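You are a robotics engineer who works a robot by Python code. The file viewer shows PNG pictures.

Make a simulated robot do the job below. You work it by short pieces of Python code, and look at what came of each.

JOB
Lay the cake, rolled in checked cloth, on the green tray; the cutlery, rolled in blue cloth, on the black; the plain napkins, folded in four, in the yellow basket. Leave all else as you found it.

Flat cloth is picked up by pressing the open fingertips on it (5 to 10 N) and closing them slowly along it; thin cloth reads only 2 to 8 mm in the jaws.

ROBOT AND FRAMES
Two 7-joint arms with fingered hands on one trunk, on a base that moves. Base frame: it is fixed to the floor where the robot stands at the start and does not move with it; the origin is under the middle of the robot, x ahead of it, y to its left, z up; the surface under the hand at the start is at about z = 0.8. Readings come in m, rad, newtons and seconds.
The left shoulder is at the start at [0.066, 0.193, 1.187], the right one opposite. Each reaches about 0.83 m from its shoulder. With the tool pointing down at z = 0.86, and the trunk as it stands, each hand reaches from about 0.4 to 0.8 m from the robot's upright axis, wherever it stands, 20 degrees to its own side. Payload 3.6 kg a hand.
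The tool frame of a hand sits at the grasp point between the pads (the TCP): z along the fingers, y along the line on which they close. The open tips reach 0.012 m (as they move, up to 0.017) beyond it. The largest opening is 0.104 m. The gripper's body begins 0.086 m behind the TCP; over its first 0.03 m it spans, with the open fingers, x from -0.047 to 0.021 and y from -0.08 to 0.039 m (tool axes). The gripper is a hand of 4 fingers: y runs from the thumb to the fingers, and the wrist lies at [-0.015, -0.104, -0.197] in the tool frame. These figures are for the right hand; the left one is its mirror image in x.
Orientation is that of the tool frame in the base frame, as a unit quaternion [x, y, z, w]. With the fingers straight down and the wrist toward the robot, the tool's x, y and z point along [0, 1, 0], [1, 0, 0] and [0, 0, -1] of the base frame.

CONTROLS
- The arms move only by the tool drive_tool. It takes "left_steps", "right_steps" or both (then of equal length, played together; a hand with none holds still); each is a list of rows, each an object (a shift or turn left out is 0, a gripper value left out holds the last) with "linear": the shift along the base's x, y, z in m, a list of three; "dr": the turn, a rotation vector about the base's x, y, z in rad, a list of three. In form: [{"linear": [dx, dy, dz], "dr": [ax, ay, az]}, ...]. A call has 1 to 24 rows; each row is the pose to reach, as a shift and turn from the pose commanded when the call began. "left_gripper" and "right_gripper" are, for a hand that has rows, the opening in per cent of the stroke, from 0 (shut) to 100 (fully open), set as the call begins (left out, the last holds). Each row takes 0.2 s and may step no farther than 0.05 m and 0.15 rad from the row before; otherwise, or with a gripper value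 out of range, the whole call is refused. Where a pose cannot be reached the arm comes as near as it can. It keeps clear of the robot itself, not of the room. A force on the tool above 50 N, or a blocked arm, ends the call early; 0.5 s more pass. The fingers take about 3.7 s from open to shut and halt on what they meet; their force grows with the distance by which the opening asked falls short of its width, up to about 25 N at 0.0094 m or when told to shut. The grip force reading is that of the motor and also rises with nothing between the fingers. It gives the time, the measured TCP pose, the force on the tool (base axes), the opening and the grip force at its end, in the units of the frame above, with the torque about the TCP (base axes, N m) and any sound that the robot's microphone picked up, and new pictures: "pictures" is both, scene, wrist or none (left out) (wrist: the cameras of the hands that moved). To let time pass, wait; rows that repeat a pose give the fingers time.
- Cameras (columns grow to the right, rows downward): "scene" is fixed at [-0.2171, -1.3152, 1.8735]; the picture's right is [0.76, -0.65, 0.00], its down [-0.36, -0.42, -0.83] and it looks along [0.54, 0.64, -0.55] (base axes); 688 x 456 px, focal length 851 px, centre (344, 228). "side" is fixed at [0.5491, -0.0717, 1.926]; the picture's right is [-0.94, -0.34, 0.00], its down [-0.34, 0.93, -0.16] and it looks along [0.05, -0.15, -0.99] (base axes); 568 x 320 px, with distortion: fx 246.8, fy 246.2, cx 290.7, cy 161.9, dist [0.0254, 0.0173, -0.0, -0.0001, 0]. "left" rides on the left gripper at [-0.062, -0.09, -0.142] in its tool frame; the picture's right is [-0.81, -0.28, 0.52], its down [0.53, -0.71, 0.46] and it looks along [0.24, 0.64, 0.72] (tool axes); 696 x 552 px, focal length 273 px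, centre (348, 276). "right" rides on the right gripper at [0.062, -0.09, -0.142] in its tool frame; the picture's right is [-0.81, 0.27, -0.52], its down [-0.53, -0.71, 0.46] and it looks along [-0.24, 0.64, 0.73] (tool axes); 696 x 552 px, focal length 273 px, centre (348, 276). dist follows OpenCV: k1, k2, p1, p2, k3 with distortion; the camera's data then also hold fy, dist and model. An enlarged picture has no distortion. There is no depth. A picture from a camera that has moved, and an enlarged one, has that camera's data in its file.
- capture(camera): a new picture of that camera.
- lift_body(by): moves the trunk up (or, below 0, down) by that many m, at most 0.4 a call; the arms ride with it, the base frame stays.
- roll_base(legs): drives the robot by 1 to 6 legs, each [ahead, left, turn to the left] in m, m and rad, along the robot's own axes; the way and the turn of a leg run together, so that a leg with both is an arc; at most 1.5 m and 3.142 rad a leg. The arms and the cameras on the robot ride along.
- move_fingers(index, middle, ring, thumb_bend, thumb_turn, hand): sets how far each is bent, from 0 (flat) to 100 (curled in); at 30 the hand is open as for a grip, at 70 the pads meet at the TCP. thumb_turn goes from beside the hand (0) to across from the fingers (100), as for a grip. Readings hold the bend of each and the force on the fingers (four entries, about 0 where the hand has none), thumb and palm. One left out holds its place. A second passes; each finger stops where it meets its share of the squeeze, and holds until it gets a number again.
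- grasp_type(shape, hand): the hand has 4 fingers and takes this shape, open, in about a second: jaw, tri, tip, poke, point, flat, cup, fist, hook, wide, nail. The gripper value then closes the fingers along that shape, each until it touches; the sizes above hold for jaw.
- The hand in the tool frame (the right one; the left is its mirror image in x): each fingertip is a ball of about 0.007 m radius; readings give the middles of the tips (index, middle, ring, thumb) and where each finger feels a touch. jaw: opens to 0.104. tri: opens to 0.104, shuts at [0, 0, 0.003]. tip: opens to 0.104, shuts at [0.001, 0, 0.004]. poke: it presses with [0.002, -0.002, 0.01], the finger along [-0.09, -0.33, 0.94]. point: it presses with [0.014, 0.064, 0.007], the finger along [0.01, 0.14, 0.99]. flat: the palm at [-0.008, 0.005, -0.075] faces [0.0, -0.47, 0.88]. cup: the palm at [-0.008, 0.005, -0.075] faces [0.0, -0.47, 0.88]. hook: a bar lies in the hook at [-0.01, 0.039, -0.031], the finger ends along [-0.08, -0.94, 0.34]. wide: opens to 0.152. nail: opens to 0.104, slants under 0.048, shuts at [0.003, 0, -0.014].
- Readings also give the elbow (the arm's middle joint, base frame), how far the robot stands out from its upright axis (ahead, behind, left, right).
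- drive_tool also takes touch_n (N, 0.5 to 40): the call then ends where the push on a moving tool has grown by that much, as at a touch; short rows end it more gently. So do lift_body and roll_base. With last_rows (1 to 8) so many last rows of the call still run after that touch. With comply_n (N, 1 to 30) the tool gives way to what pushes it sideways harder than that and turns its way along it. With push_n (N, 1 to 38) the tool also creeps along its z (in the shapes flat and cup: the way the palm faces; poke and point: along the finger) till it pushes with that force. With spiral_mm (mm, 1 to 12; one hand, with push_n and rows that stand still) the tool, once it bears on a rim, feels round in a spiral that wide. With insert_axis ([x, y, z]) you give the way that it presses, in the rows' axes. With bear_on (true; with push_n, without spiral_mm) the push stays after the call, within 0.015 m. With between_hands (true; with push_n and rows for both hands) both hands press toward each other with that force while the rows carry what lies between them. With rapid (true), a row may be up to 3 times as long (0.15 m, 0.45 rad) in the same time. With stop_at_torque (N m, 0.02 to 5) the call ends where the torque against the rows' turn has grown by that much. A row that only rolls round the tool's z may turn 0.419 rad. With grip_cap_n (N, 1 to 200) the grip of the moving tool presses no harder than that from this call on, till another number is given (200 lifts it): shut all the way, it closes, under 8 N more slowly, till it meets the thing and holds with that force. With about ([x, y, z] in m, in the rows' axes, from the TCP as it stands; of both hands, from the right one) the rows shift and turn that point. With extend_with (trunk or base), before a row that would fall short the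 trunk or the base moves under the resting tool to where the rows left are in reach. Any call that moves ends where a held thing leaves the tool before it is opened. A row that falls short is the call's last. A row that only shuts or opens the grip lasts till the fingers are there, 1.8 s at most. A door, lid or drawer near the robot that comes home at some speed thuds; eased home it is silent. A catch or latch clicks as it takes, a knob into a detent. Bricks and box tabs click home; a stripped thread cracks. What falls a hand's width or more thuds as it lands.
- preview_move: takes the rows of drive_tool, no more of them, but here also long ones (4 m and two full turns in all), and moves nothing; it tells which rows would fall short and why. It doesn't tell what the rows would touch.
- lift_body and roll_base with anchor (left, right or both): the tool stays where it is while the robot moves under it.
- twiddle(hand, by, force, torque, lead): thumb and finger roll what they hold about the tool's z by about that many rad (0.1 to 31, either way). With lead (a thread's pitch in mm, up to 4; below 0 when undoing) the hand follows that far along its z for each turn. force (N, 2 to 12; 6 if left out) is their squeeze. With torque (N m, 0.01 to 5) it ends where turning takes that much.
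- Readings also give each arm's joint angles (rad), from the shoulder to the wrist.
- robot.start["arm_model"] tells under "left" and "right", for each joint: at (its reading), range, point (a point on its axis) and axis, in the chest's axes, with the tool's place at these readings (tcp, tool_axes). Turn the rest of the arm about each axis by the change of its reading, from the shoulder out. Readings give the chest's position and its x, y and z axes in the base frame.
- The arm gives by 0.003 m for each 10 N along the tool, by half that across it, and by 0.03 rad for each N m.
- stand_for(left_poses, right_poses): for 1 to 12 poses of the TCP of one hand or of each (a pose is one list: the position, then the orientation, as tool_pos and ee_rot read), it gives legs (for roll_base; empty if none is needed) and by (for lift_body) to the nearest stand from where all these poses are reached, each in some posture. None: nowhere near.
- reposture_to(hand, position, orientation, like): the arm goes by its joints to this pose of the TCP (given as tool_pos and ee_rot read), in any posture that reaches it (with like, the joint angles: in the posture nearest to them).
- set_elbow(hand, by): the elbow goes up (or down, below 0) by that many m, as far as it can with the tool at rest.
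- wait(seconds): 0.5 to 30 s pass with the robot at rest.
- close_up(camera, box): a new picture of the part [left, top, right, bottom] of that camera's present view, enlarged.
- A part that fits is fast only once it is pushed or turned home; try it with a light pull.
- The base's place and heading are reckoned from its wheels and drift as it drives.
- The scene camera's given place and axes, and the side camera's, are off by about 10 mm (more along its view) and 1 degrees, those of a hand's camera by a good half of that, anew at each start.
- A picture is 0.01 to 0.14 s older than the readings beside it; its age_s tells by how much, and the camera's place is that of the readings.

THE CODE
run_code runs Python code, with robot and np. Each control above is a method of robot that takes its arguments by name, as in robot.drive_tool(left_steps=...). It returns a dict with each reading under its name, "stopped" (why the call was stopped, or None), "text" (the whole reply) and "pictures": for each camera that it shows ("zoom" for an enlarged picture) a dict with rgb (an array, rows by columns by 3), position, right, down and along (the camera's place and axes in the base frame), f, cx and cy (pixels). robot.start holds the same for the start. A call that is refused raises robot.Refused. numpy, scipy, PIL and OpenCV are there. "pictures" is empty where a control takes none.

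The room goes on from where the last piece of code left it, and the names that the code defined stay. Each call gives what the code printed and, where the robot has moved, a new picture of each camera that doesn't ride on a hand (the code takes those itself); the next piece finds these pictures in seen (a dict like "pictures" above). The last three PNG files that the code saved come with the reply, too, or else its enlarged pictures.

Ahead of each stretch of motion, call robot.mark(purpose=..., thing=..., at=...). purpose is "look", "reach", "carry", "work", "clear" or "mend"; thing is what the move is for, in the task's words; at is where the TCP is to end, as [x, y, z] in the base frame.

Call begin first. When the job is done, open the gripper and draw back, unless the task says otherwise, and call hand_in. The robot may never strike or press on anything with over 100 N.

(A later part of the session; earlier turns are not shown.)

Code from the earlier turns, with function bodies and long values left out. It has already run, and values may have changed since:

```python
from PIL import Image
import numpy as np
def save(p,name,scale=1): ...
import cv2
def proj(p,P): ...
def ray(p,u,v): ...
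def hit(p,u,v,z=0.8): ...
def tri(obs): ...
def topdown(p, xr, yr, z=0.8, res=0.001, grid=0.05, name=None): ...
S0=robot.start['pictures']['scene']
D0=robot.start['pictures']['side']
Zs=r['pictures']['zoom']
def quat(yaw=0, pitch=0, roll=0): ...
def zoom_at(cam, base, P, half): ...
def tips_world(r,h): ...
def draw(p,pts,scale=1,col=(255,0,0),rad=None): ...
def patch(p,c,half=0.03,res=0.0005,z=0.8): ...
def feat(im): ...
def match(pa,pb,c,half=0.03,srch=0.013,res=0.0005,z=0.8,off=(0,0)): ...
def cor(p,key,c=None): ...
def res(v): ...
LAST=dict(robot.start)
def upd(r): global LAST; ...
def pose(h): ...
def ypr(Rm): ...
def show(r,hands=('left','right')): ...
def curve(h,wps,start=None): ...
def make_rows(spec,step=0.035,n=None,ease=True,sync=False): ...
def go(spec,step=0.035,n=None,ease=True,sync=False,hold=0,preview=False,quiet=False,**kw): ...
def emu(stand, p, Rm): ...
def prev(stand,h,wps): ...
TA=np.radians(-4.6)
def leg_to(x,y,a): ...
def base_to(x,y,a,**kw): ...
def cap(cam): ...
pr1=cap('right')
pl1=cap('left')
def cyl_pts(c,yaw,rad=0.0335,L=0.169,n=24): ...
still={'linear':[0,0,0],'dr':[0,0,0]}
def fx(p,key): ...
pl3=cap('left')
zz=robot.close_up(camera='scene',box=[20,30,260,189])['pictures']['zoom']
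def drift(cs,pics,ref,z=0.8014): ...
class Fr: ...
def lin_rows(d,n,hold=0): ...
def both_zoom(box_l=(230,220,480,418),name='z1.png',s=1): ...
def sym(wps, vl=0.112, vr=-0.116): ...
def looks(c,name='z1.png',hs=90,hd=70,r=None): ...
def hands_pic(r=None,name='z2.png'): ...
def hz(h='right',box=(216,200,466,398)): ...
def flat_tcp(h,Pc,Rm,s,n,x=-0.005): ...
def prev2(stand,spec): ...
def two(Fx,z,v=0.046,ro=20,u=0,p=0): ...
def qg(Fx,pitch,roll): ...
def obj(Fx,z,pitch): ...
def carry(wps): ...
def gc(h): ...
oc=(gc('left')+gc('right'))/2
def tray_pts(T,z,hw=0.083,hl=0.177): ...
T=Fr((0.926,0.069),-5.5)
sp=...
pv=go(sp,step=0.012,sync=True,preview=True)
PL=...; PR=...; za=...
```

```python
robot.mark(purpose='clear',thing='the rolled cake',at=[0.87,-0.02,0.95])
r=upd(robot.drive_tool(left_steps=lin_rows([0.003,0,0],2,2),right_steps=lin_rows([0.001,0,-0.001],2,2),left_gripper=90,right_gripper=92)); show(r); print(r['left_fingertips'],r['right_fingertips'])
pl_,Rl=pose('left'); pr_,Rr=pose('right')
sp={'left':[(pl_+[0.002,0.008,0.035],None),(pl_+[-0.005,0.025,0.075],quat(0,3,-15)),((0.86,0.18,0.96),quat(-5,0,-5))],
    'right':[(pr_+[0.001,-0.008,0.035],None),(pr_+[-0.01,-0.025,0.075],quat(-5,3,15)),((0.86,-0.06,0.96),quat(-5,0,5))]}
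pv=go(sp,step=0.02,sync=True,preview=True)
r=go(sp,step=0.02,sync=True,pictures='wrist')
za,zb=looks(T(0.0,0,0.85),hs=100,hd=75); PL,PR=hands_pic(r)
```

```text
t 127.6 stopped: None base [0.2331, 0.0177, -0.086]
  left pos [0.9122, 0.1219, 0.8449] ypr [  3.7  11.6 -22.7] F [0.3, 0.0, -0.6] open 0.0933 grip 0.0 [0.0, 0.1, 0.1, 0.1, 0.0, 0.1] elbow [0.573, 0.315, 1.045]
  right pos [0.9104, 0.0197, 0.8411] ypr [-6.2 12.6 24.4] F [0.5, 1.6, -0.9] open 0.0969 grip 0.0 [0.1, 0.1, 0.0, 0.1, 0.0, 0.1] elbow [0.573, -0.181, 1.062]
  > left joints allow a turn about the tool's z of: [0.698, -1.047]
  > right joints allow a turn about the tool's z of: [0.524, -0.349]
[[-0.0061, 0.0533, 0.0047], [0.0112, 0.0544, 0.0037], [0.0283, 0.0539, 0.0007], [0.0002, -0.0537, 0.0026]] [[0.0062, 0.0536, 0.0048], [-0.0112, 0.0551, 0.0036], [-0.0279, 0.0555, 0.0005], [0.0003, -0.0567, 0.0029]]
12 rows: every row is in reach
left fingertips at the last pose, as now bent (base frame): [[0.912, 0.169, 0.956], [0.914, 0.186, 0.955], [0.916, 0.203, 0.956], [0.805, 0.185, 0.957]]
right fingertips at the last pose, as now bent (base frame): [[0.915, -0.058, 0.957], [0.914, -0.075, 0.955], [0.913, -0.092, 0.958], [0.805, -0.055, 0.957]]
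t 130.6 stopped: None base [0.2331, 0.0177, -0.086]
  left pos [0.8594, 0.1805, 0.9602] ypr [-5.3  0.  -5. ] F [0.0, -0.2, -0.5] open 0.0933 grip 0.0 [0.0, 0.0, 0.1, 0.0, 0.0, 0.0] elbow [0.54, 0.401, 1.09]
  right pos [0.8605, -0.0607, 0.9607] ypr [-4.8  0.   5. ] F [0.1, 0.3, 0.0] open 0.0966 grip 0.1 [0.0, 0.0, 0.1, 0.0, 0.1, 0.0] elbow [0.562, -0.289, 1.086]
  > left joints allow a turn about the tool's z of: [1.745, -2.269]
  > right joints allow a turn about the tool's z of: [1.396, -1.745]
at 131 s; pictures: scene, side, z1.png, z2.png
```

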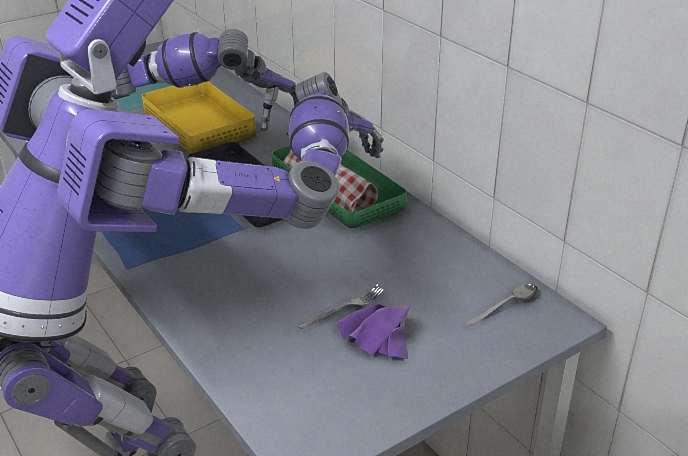

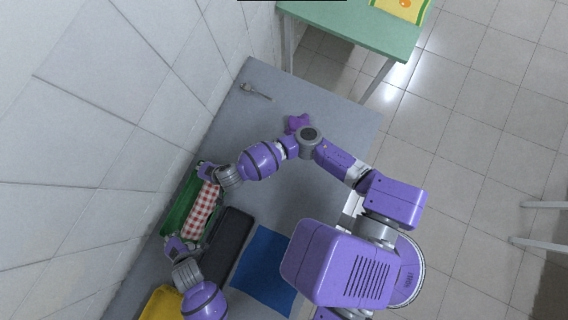

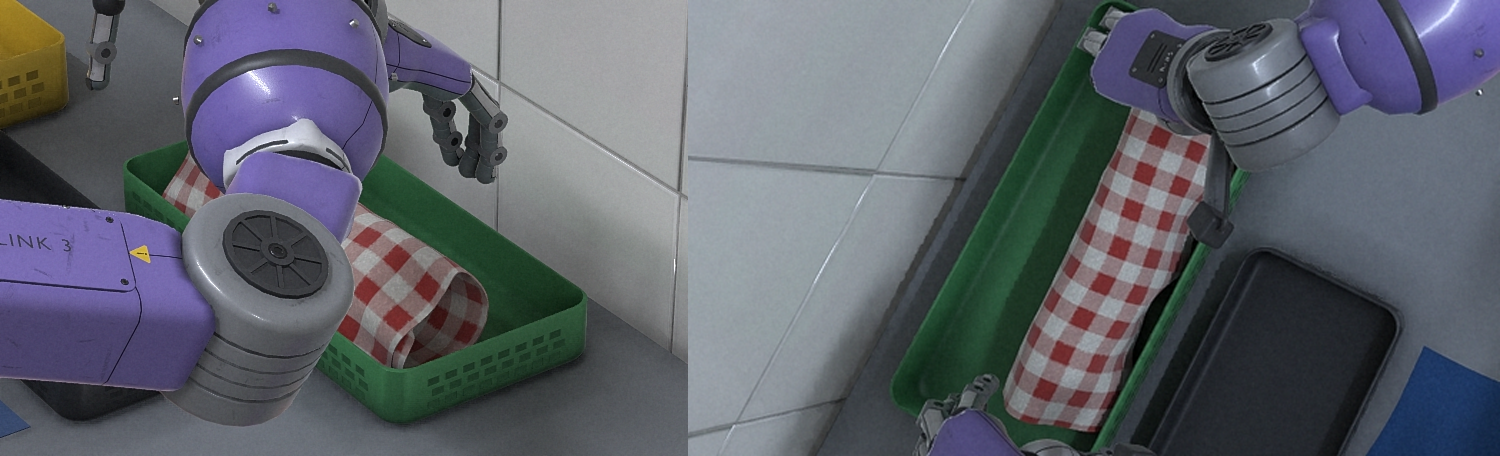

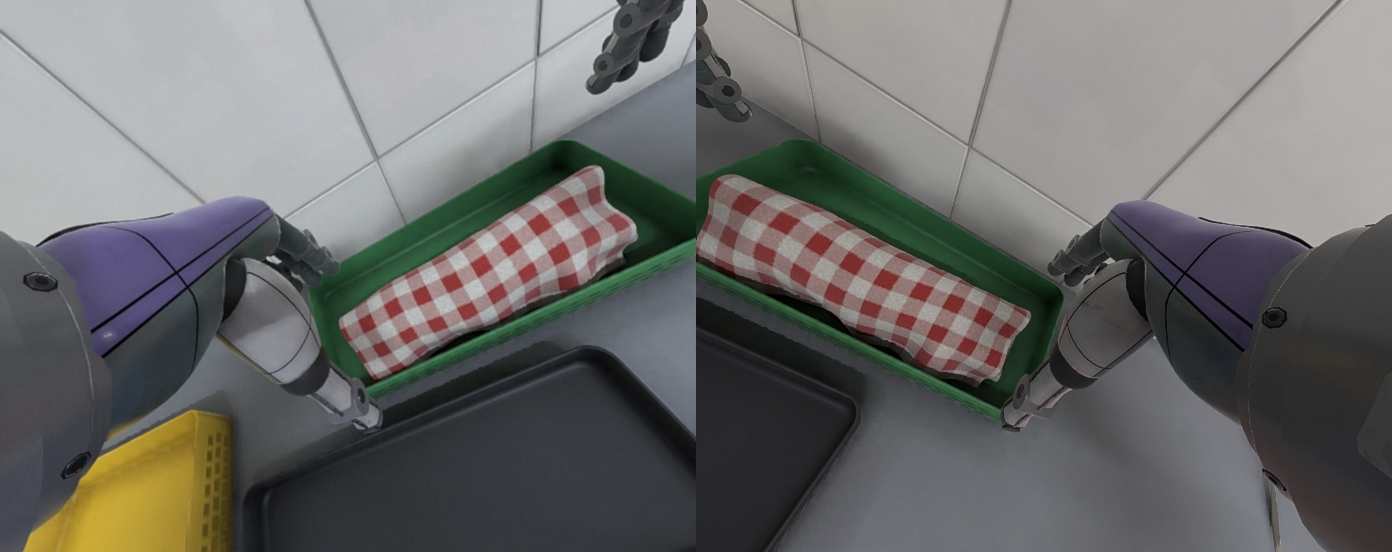

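```python
def vplane(p,Fx,ur,zr,res=0.00025,v=0.0,grid=0.01):
    us=np.arange(ur[0],ur[1],res); zs=np.arange(zr[1],zr[0],-res)
    Zz,U=np.meshgrid(zs,us,indexing='ij')
    P=Fx.c+Fx.R.apply(np.stack([U,np.full_like(U,v),Zz],-1).reshape(-1,3)).reshape(*U.shape,3)
    uv,zz=proj(p,P)
    im=cv2.remap(np.ascontiguousarray(p['rgb']).astype(np.uint8),(uv[...,0]-0.5).astype(np.float32),(uv[...,1]-0.5).astype(np.float32),cv2.INTER_CUBIC)
    ov=im.copy()
    for z in np.arange(np.ceil(zr[0]/grid)*grid,zr[1],grid):
        i=int(round((zr[1]-z)/res)); cv2.line(ov,(0,i),(im.shape[1],i),(255,255,0),1); cv2.putText(im,'%.2f'%z,(2,i-2),cv2.FONT_HERSHEY_SIMPLEX,0.38,(255,255,0),1)
    for u in np.arange(np.ceil(ur[0]/0.02)*0.02,ur[1],0.02):
        j=int(round((u-ur[0])/res)); cv2.line(ov,(j,0),(j,im.shape[0]),(255,255,0),1); cv2.putText(im,'%.2f'%u,(j+1,12),cv2.FONT_HERSHEY_SIMPLEX,0.38,(255,255,0),1)
    return cv2.addWeighted(ov,0.25,im,0.75,0)
Zs_=fx(Zs,'side')
a=topdown(Zs_,(0.50,0.75),(-0.35,-0.25),z=0.81,res=0.0003,grid=0.02); b=topdown(Zs_,(0.75,1.0),(-0.56,-0.46),z=0.81,res=0.0003,grid=0.02)
Image.fromarray(np.hstack([a,b[:a.shape[0]]])).save('z1.png')
zf=fx(zoom_at('scene',S0,(0.62,-0.3,0.81),58),'scene'); zsp=fx(zoom_at('scene',S0,(0.87,-0.5,0.81),58),'scene')
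```

```text
at 131 s; pictures: z1.png
```

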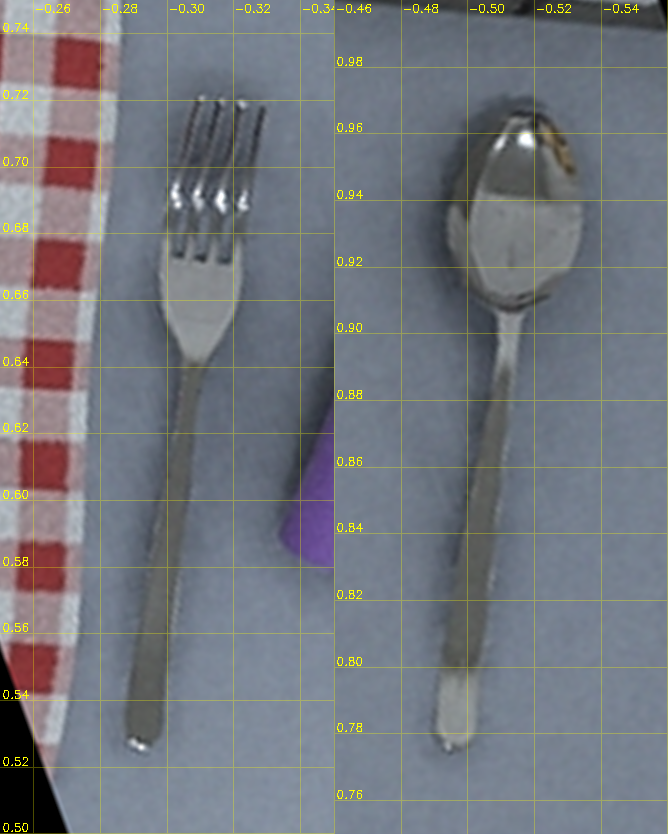

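```python
FK=Fr((0.525,-0.2915),-7.7); SP=Fr((0.775,-0.495),-7.0)
a=vplane(zf,FK,(-0.02,0.22),(0.785,0.845),res=0.0002); b=vplane(zsp,SP,(-0.02,0.22),(0.785,0.845),res=0.0002)
Image.fromarray(np.vstack([a,b])).save('z1.png')
a=vplane(cor(pl1,'left'),SP,(-0.02,0.22),(0.785,0.845),res=0.0002); b=vplane(cor(zz,'right') if False else cor(pr1,'right'),FK,(-0.02,0.22),(0.785,0.845),res=0.0002)
Image.fromarray(np.vstack([b,a])).save('z2.png')
```

```text
at 131 s; pictures: z1.png, z2.png
```

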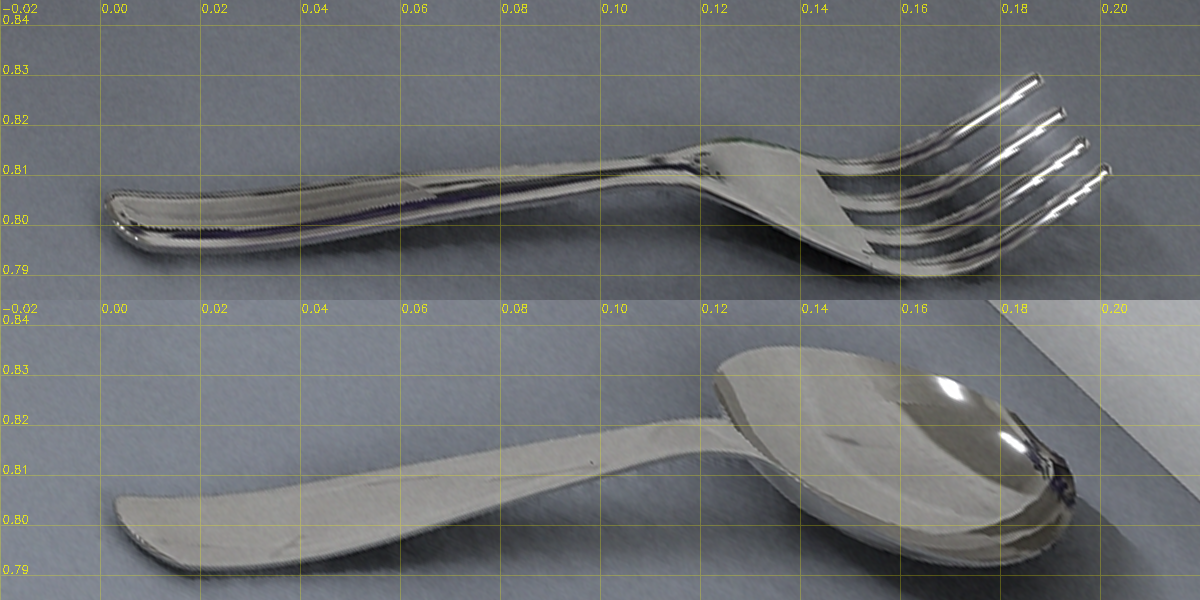

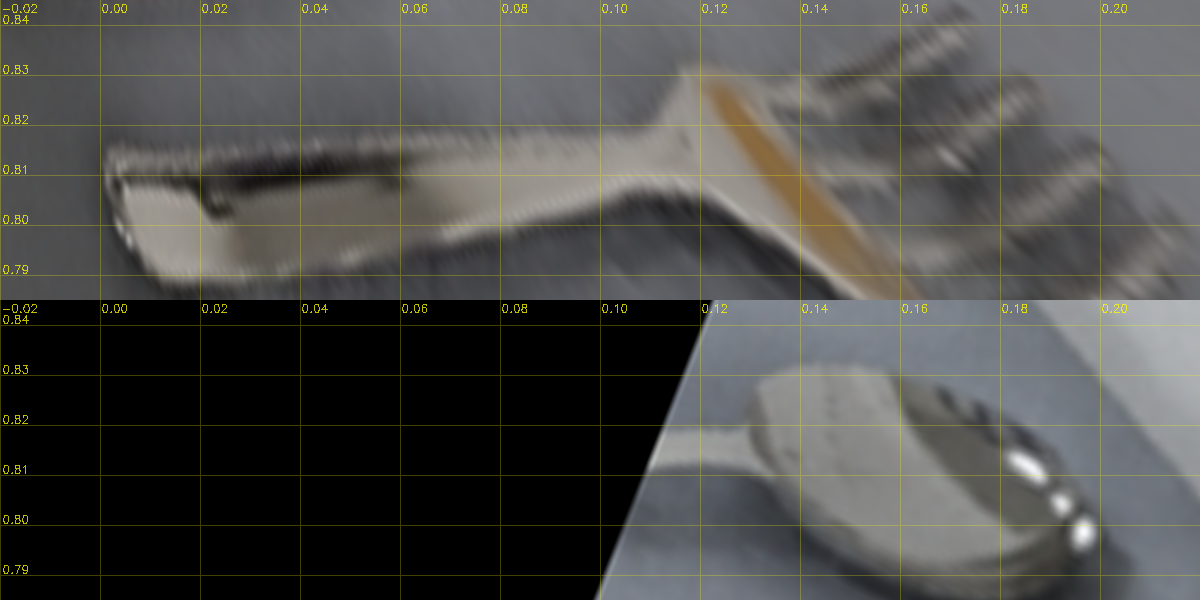

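```python
QS=quat(83,0,-20); QF=quat(-97.7,0,7)
PS=SP(0.103,0,0.8185); PF=FK(0.094,0,0.8125)
for stand in [(0.21,-0.33,TA),(0.21,-0.30,TA)]:
    # the hands ride along, so start from where they are
    prev2(stand,{'right':[(PS+[-0.02,0.02,0.10],quat(45,0,-10)),(PS+[0,0,0.04],QS),(PS,QS)],'left':[((0.72,-0.2,0.93),quat(-50,0,3)),(PF+[0,0,0.04],QF),(PF,QF)]})
```

```text
(0.21, -0.33, np.float64(-0.08028514559173916)) -> ['every row is in reach']
(0.21, -0.3, np.float64(-0.08028514559173916)) -> ['every row is in reach']
at 131 s; pictures: scene, side
```

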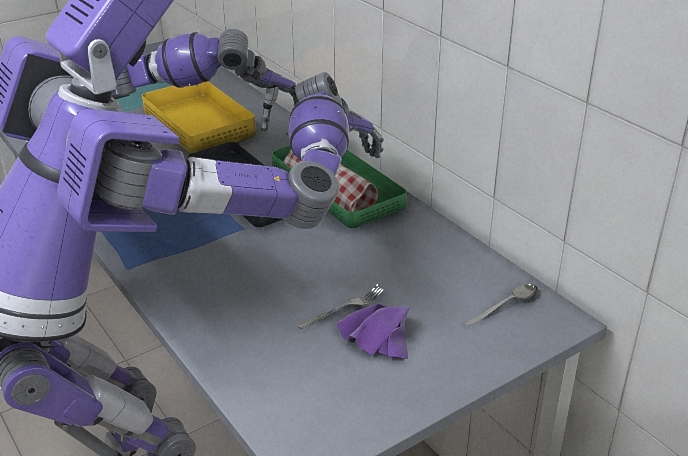

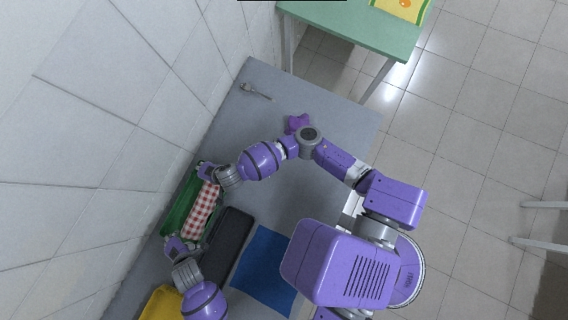

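```python
robot.mark(purpose='reach',thing='the cutlery (fork and spoon)',at=list(map(float,PS)))
r=base_to(0.207,-0.305,TA)
sp={'right':[(PS+[-0.015,0.04,0.10],quat(45,0,-10)),(PS+[0,0,0.04],QS)],'left':[((0.71,-0.22,0.925),quat(-55,0,3)),(PF+[0,0,0.045],QF)]}
pv=go(sp,step=0.035,preview=True)
if 'every row is in reach' in pv['text']:
    r=go(sp,step=0.035,left_gripper=24,right_gripper=24,grip_cap_n=200,pictures='wrist')
    PL,PR=hands_pic(r)
    fp=[FK(u,0,z) for u,z in [(0,0.803),(0.02,0.801),(0.04,0.803),(0.06,0.8055),(0.09,0.809),(0.11,0.811),(0.16,0.801),(0.193,0.82)]]
    spp=[SP(u,0,z) for u,z in [(0,0.803),(0.02,0.801),(0.04,0.803),(0.06,0.806),(0.09,0.8125),(0.12,0.818),(0.195,0.808)]]
    a=zoom_at('left',PL,FK(0.07,0,0.806),170); b=zoom_at('right',PR,SP(0.08,0,0.81),170)
    ZL=cor(a,'left'); ZR=cor(b,'right')
    Image.fromarray(np.hstack([draw(ZL,fp),draw(ZR,spp)])).save('z1.png')
```

```text
t 137.8 stopped: stopped in leg 1: the robot was blocked (the scanner: something stands in the base's way); the commanded pose is now the measured one base [0.209, -0.3039, -0.073]
  left pos [0.835, -0.1352, 0.9599] ypr [-4.8 -0.  -4.9] F [0.2, -0.2, -0.5] open 0.0933 grip 0.0 [0.0, 0.0, 0.1, 0.0, 0.1, 0.0] elbow [0.514, 0.082, 1.0901]
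  right pos [0.8381, -0.3753, 0.9606] ypr [-4.2  0.   5. ] F [0.1, 0.4, -0.3] open 0.0966 grip 0.1 [0.0, 0.0, 0.0, 0.1, 0.0, 0.0] elbow [0.542, -0.607, 1.086]
  > stops so far: 1
  > stopped in leg 1: the robot was blocked (the scanner: something stands in the base's way); the commanded pose is now the measured one
  chest [0.2604, -0.3081, 1.1959] stands out [0.7, 0.26, 0.49, 0.35]
18 rows: every row is in reach
left fingertips at the last pose, as now bent (base frame): [[0.606, -0.356, 0.853], [0.622, -0.359, 0.855], [0.639, -0.361, 0.86], [0.626, -0.25, 0.855]]
right fingertips at the last pose, as now bent (base frame): [[0.88, -0.453, 0.853], [0.896, -0.454, 0.858], [0.91, -0.456, 0.868], [0.871, -0.563, 0.856]]
t 141.9 stopped: None base [0.209, -0.3039, -0.073]
  right pos [0.877, -0.5075, 0.8587] ypr [ 82.8   0.1 -20. ] F [0.5, -1.0, 0.5] open 0.0237 grip 0.1 [0.0, 0.0, 0.1, 0.0, 0.0, 0.1] elbow [0.524, -0.634, 1.072]
  left pos [0.6177, -0.3044, 0.8576] ypr [-97.7   0.2   6.9] F [0.3, 0.0, -0.4] open 0.0243 grip 0.2 [0.0, 0.0, 0.0, 0.0, 0.1, 0.0] elbow [0.503, 0.063, 1.04]
  > left joints allow a turn about the tool's z of: [3.142, -2.618]
  > right joints allow a turn about the tool's z of: [3.316, -0.349]
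  > stops so far: 1
at 142 s; pictures: scene, side, z2.png, z1.png
```

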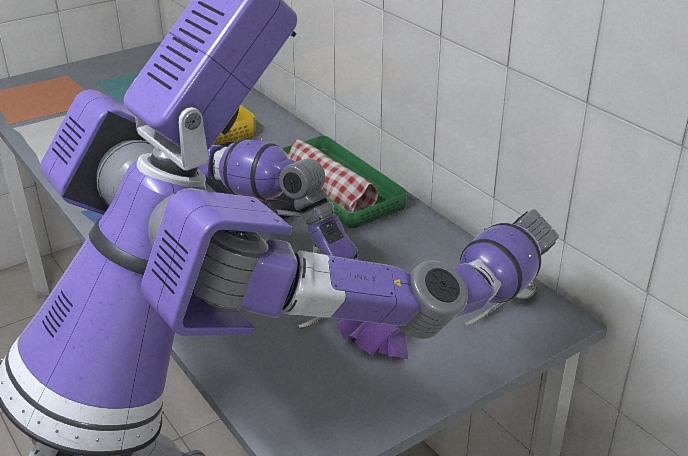

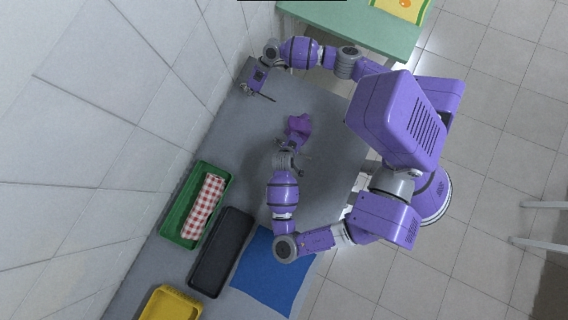

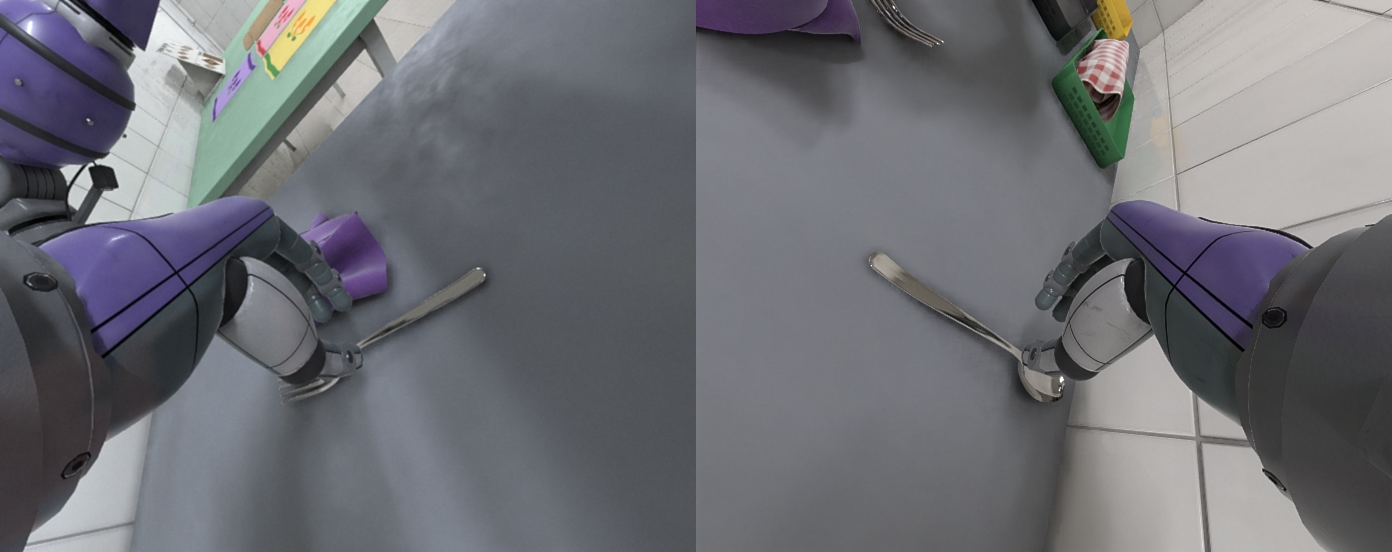

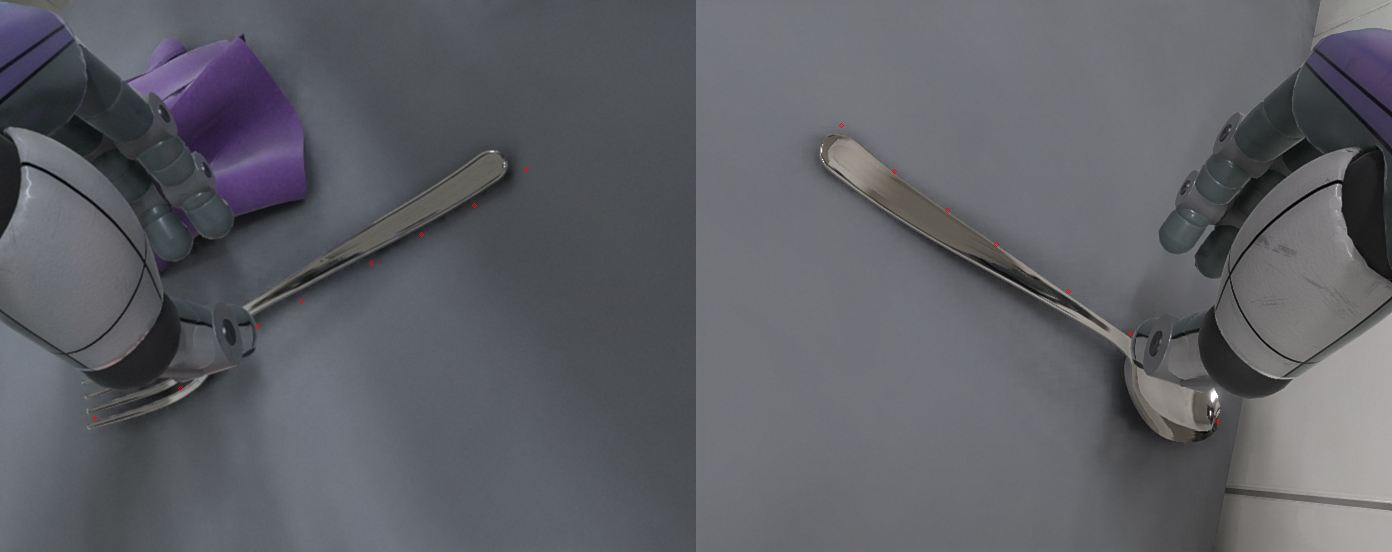

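```python
for nm,Zx,Fx,pts in (('fork',ZL,FK,[(504,157,0.8035),(450,193,0.802),(350,254,0.806),(260,307,0.811)]),('spoon',ZR,SP,[(824-696,140,0.8035),(900-696,196,0.802),(1000-696,262,0.808),(1110-696,332,0.8175)])):
    for u,v,z in pts: print(nm,np.round(Fx.inv(hit(Zx,u,v,z)),4))
a=topdown(ZL,(0.50,0.70),(-0.35,-0.25),z=0.806,res=0.0003,grid=0.02); b=topdown(ZR,(0.75,0.95),(-0.56,-0.46),z=0.81,res=0.0003,grid=0.02)
Image.fromarray(np.hstack([a,b[:a.shape[0]]])).save('z1.png')
```

```text
fork [ 0.0029 -0.0076  0.8035]
fork [ 0.024 -0.008  0.802]
fork [ 0.0655 -0.007   0.806 ]
fork [ 0.1059 -0.0061  0.811 ]
spoon [-3.000e-04 -7.500e-03  8.035e-01]
spoon [ 0.026  -0.0059  0.802 ]
spoon [ 0.0636 -0.0053  0.808 ]
spoon [ 0.1113 -0.0047  0.8175]
at 142 s; pictures: z1.png
```

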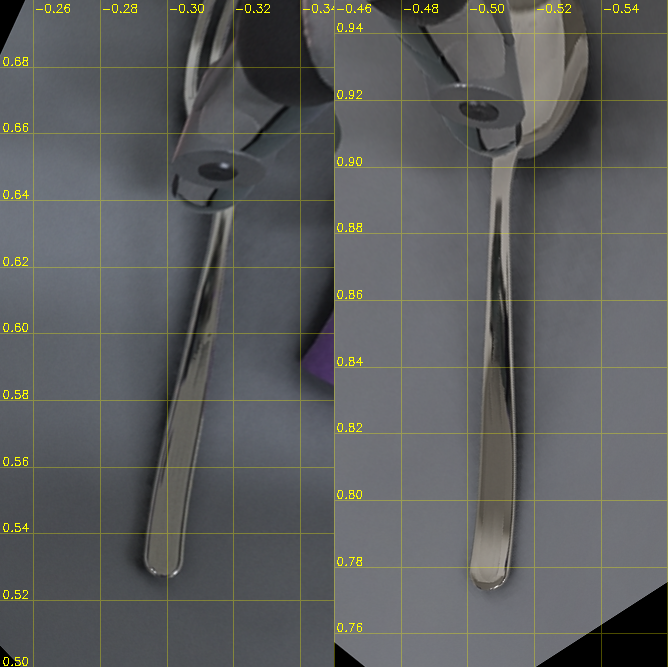

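```python
PS=SP(0.103,-0.005,0.8182); PF=FK(0.096,-0.0063,0.813)
r=go({'right':[(PS+[0,0,0.015],QS),(PS,QS)],'left':[(PF+[0,0,0.015],QF),(PF,QF)]},step=0.014)
r=upd(robot.drive_tool(left_steps=[still]*2,right_steps=[still]*2,left_gripper=0,right_gripper=0,grip_cap_n=7)); show(r)
print(r.get('left_touch'),r.get('right_touch')); print(r['left_fingertips'],r['right_fingertips'])
both_zoom((200,170,560,455),name='z1.png');
```

```text
t 143.6 stopped: None base [0.209, -0.3039, -0.073]
  right pos [0.8766, -0.5127, 0.8182] ypr [ 83.4   0.1 -20. ] F [0.4, -1.0, 0.6] open 0.0237 grip 0.1 [0.0, 0.1, 0.0, 0.0, 0.0, 0.0] elbow [0.527, -0.616, 1.06]
  left pos [0.6195, -0.3104, 0.8132] ypr [-97.7  -0.1   7.2] F [0.2, 0.1, 1.1] open 0.0243 grip 0.2 [1.5, 0.0, 0.1, 0.1, 0.0, 0.0] elbow [0.495, 0.054, 1.021]
  > left joints allow a turn about the tool's z of: [3.142, -2.793]
  > right joints allow a turn about the tool's z of: [0.698, -0.175]
  > stops so far: 1
t 145.2 stopped: None base [0.209, -0.3039, -0.073]
  left pos [0.6196, -0.3099, 0.8137] ypr [-97.7  -0.1   7.2] F [0.0, 0.7, 3.1] open 0.0 grip 6.5 [6.6, 1.8, 1.5, 0.0, 7.9, 0.0] elbow [0.495, 0.055, 1.021]
  right pos [0.8766, -0.5127, 0.8183] ypr [ 83.4   0.1 -20. ] F [0.4, -0.8, 0.6] open 0.0009 grip 7.2 [4.4, 3.2, 0.0, 0.0, 7.3, 0.1] elbow [0.527, -0.616, 1.06]
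  > left joints allow a turn about the tool's z of: [3.142, -2.793]
  > right joints allow a turn about the tool's z of: [0.698, -0.175]
  > stops so far: 1
[[-0.0072, 0.0063, 0.0065], [0.0112, 0.0021, 0.0041], [0.0298, 0.005, 0.008], [-0.0001, -0.0038, 0.0043]] [[0.0062, 0.0044, 0.0033], [-0.0106, 0.0046, 0.006], None, [0.0003, -0.0024, 0.0044]]
[[-0.0062, 0.0094, 0.004], [0.0116, 0.008, 0.0046], [0.0283, 0.0078, 0.0002], [0.0004, -0.0088, 0.0043]] [[0.0065, 0.0087, 0.0039], [-0.0108, 0.0095, 0.0034], [-0.0278, 0.0022, 0.0002], [0.0002, -0.0062, 0.0039]]
at 145 s; pictures: scene, side, z1.png
```

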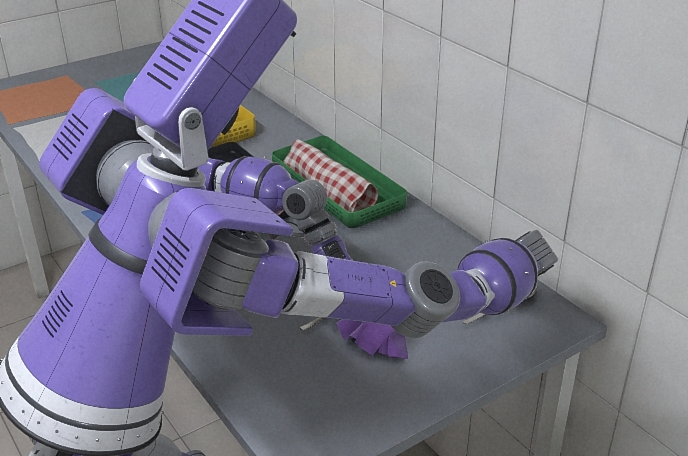

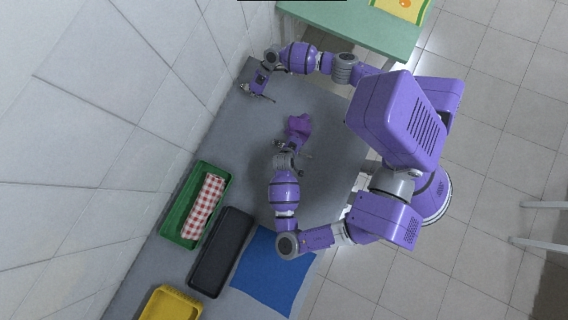

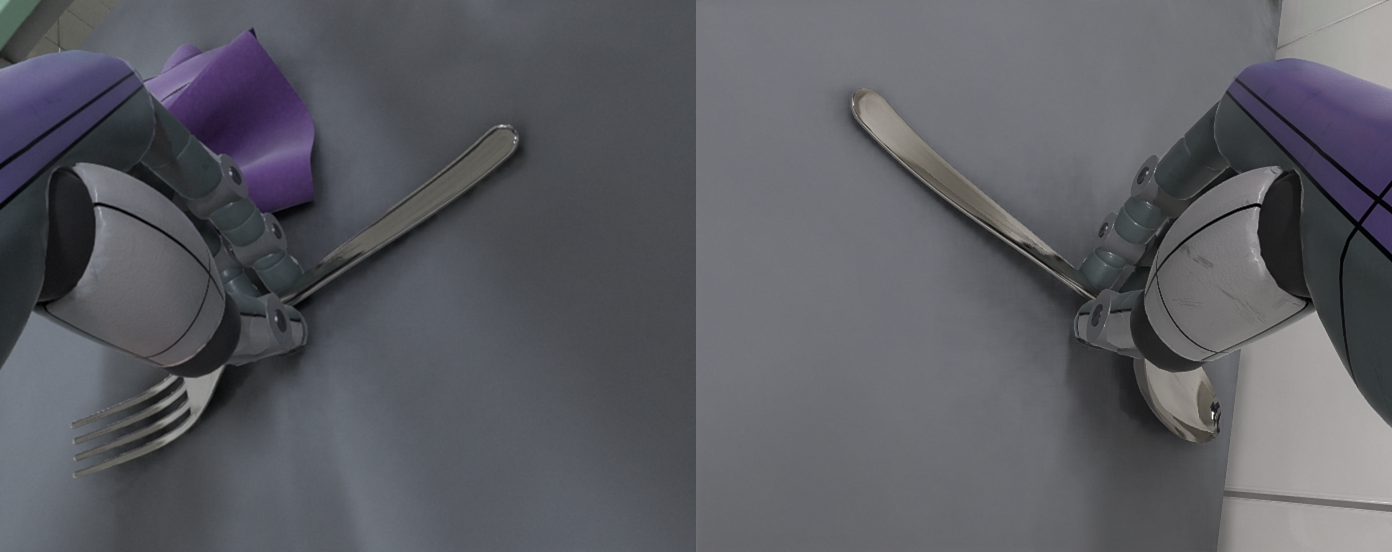

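```python
robot.mark(purpose='carry',thing='the cutlery (fork and spoon)',at=[0.5,0.22,0.815])
r=go({'right':[(PS+[0,0,0.045],QS)],'left':[(PF+[0,0,0.05],QF)]},step=0.01,pictures='wrist')
print(r.get('left_touch'),r.get('right_touch'))
both_zoom((200,170,560,455),name='z1.png');
zb=zoom_at('side',D0,(0.5,0.2,0.8),70)
a=topdown(cor(zb,'side'),(0.32,0.72),(0.02,0.44),z=0.8014,res=0.0007); b=topdown(cor(pl3,'left'),(0.32,0.72),(0.02,0.44),z=0.8014,res=0.0007)
Image.fromarray(np.hstack([a,b])).save('z2.png')
```

```text
t 146.9 stopped: None base [0.209, -0.3039, -0.073]
  right pos [0.8766, -0.5119, 0.8633] ypr [ 82.7  -0.3 -20.3] F [0.5, -1.0, -0.3] open 0.0 grip 7.5 [4.7, 1.4, 0.0, 0.0, 5.8, 0.1] elbow [0.522, -0.637, 1.071]
  left pos [0.6192, -0.3107, 0.8621] ypr [-97.7   0.2   6.9] F [0.3, 0.0, -0.5] open 0.0 grip 2.7 [0.0, 0.0, 0.1, 0.1, 0.0, 0.0] elbow [0.507, 0.057, 1.038]
  > left joints allow a turn about the tool's z of: [3.142, -2.618]
  > right joints allow a turn about the tool's z of: [3.491, -0.349]
  > stops so far: 1
None [[0.0047, 0.0043, 0.0033], [-0.0072, 0.0051, 0.012], None, [0.0013, -0.0012, 0.0042]]
at 147 s; pictures: scene, side, z1.png, z2.png
```

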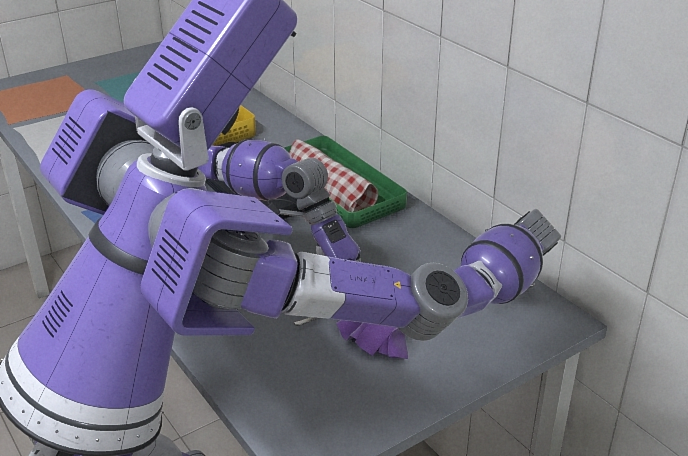

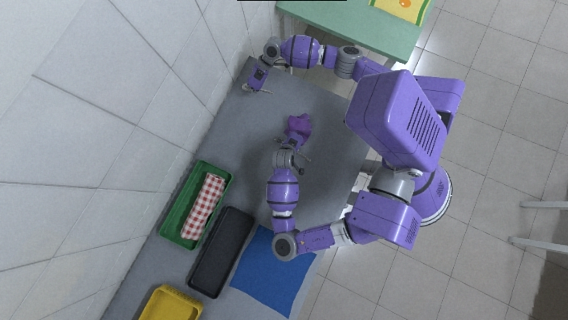

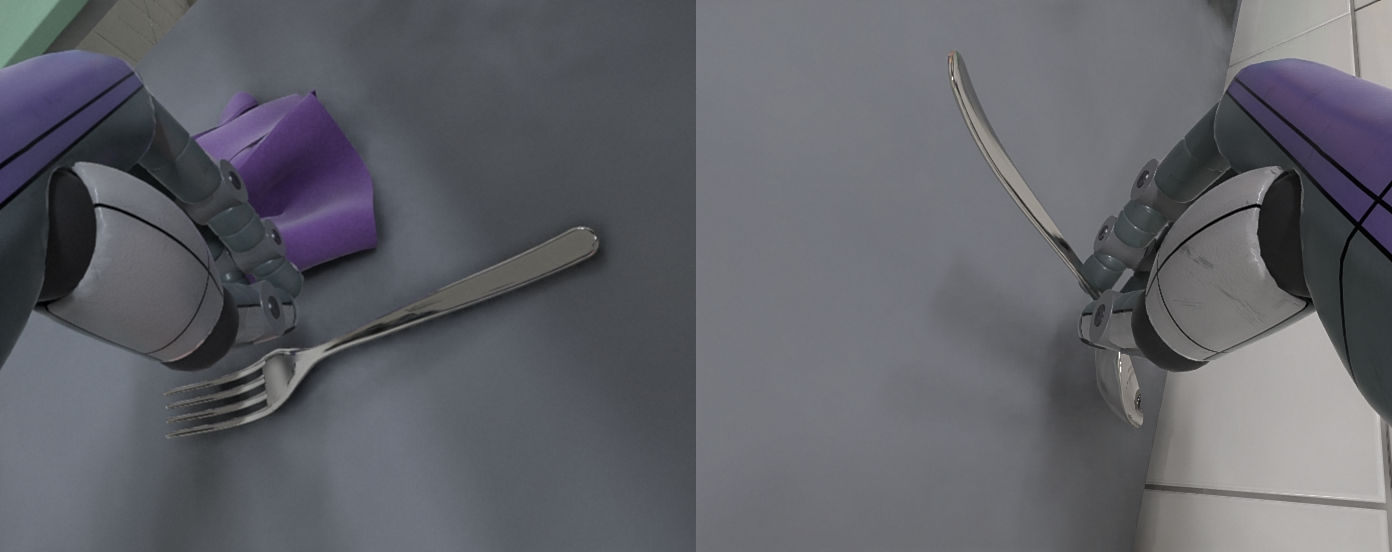

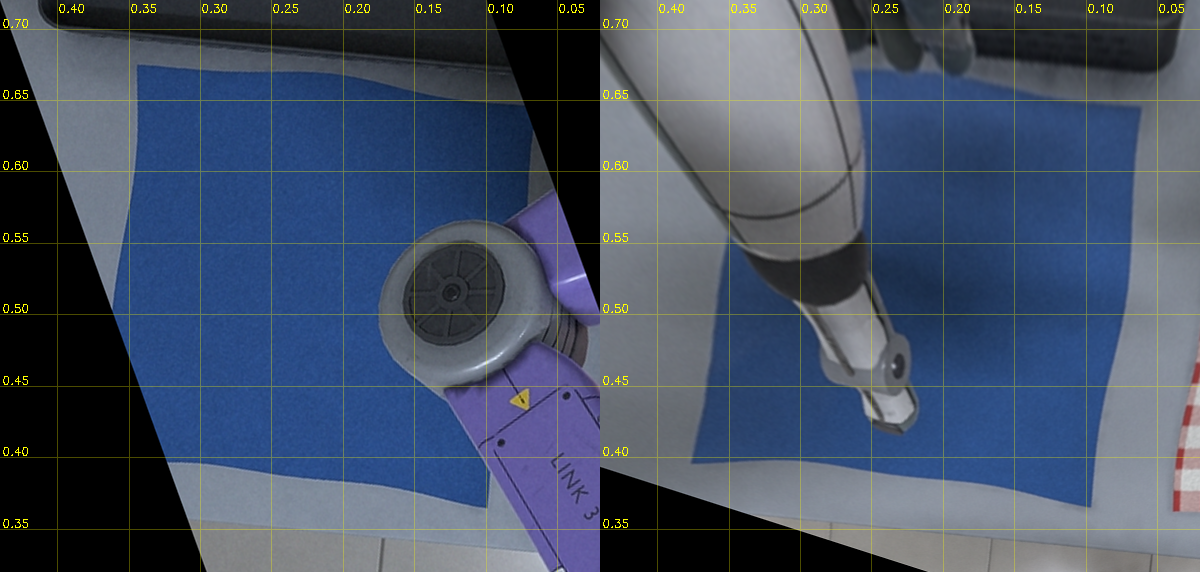

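```python
za,zb=looks((0.88,-0.51,0.83),hs=58,hd=48)
PL,PR=hands_pic()
ZL=cor(zoom_at('left',PL,(0.6,-0.31,0.805),190),'left')
Image.fromarray(topdown(ZL,(0.48,0.73),(-0.36,-0.25),z=0.806,res=0.0003,grid=0.02)).save('z3.png')
print(LAST['right_fingertips'])
```

```text
[[0.006, 0.009, 0.0049], [-0.0116, 0.0083, 0.0039], [-0.0278, 0.0022, 0.0002], [-0.0013, -0.0074, 0.0031]]
at 147 s; pictures: z1.png, z2.png, z3.png
```

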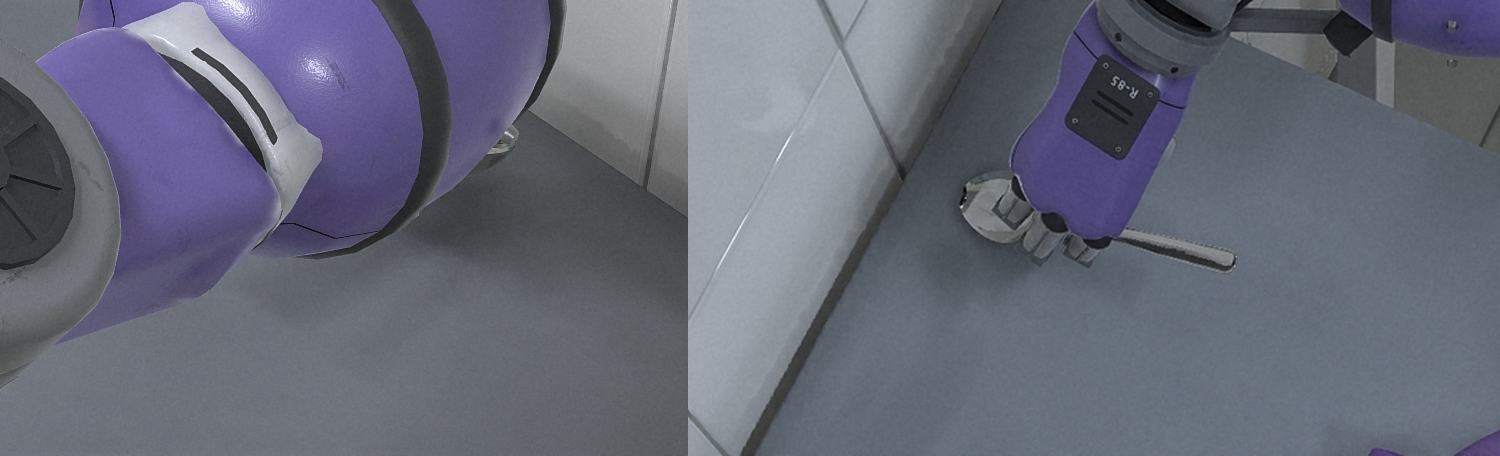

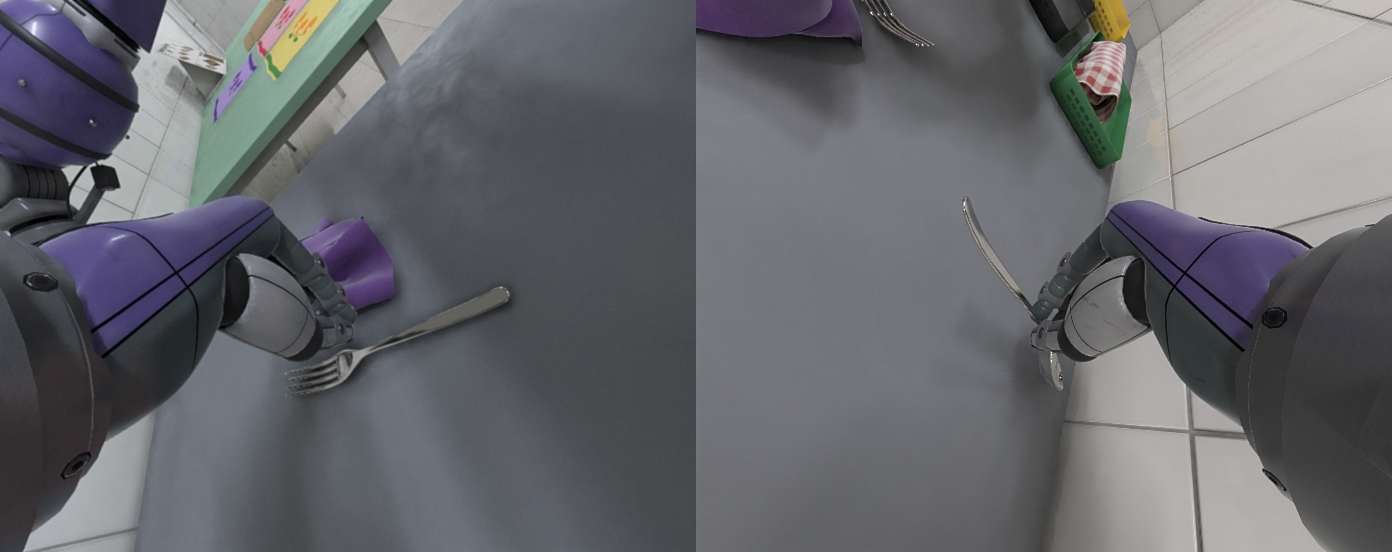

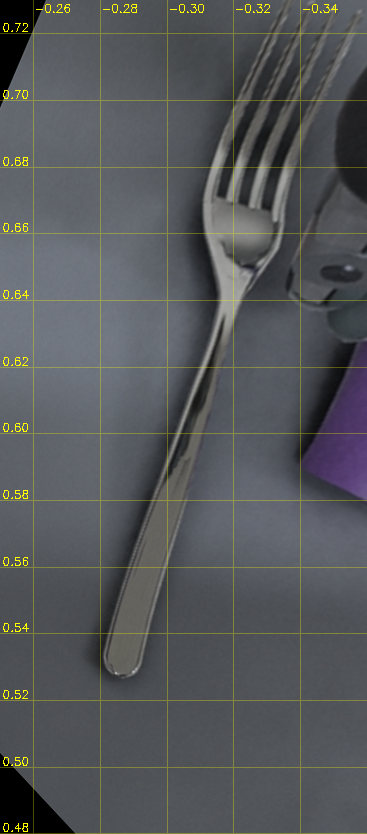

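```python
DR=np.array([0.001,-0.009,0])
zb=fx(zoom_at('side',D0,(0.88,-0.51,0.83),48),'side'); s=812/568
e1,err1=tri([(zb,545/s,262/s),(PR,270,199)]); e2,err2=tri([(zb,275/s,197/s),(PR,364,388)])
print(e1,err1,e2,err2,np.linalg.norm(e1-e2))
p0,R0=pose('right'); print(R0.inv().apply(e1-p0),R0.inv().apply(e2-p0))
for u,v,z in [(509,292,0.8035),(470,310,0.802),(420,329,0.806),(372,350,0.811)]: print(np.round(hit(PL,u,v,z),4))
```

```text
[ 0.78203478 -0.50377709  0.8927805 ] [0.0027530013938274244, 0.0027530013938272756] [ 0.96066834 -0.52127193  0.81392093] [0.0006464395252489096, 0.0006464395252491465] 0.19604807602834481
[ 0.07870754 -0.00364229 -0.06057656] [-0.06218469  0.00100802  0.07566808]
[ 0.5271 -0.2857  0.8035]
[ 0.553  -0.2931  0.802 ]
[ 0.5889 -0.3036  0.806 ]
[ 0.6291 -0.313   0.811 ]
at 147 s; pictures: 282_zoom.png
```

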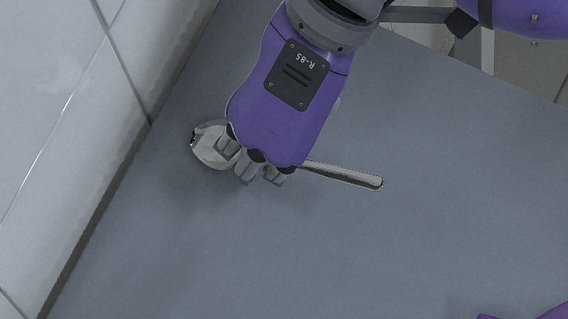

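```python
robot.mark(purpose='mend',thing='the fork that slipped',at=[0.618,-0.31,0.80])
FK=Fr((0.5265,-0.2856),-15.2)
r=upd(robot.grasp_type(shape='nail',hand='left')); print(r['left_fingertips'],r['left_bend'],r['left_opening'])
QF=quat(-105.2,0,3)
r=go({'left':[(FK(0.094,0,0.862),QF),(FK(0.094,0,0.86),QF)]},n=2,ease=False,hold=1,left_gripper=20)
print(r['left_fingertips'],r['left_bend'],r['left_opening'])
a=robot.close_up(camera='left',box=[250,230,430,373])['pictures']['zoom']; save(a,'z1.png',1.3)
looks(pose('left')[0],name='z2.png',hs=58,hd=48);
```

```text
[[0.0002, 0.0574, 0.0021], [0.0091, -0.0052, -0.0444], [0.0245, -0.0081, -0.0541], [0.0, -0.0578, 0.0025]] [31.0, 92.0, 94.0, 34.0, 98.0] 0.0966
t 149.0 stopped: None base [0.209, -0.3039, -0.073]
  left pos [0.6174, -0.3102, 0.8606] ypr [-105.1   -0.3    3. ] F [0.2, -0.1, -0.5] open 0.0384 grip 0.0 [0.0, 0.1, 0.0, 0.1, 0.0, 0.0] elbow [0.517, 0.047, 1.043]
  > left joints allow a turn about the tool's z of: [2.793, -1.92]
  > stops so far: 1
[[-0.0024, 0.0249, -0.0128], [0.009, -0.0041, -0.0474], [0.0254, -0.0067, -0.0546], [-0.0004, -0.0272, -0.0148]] [67.0, 93.0, 95.0, 41.0, 100.0] 0.0384
at 150 s; pictures: scene, side, z1.png, z2.png
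```

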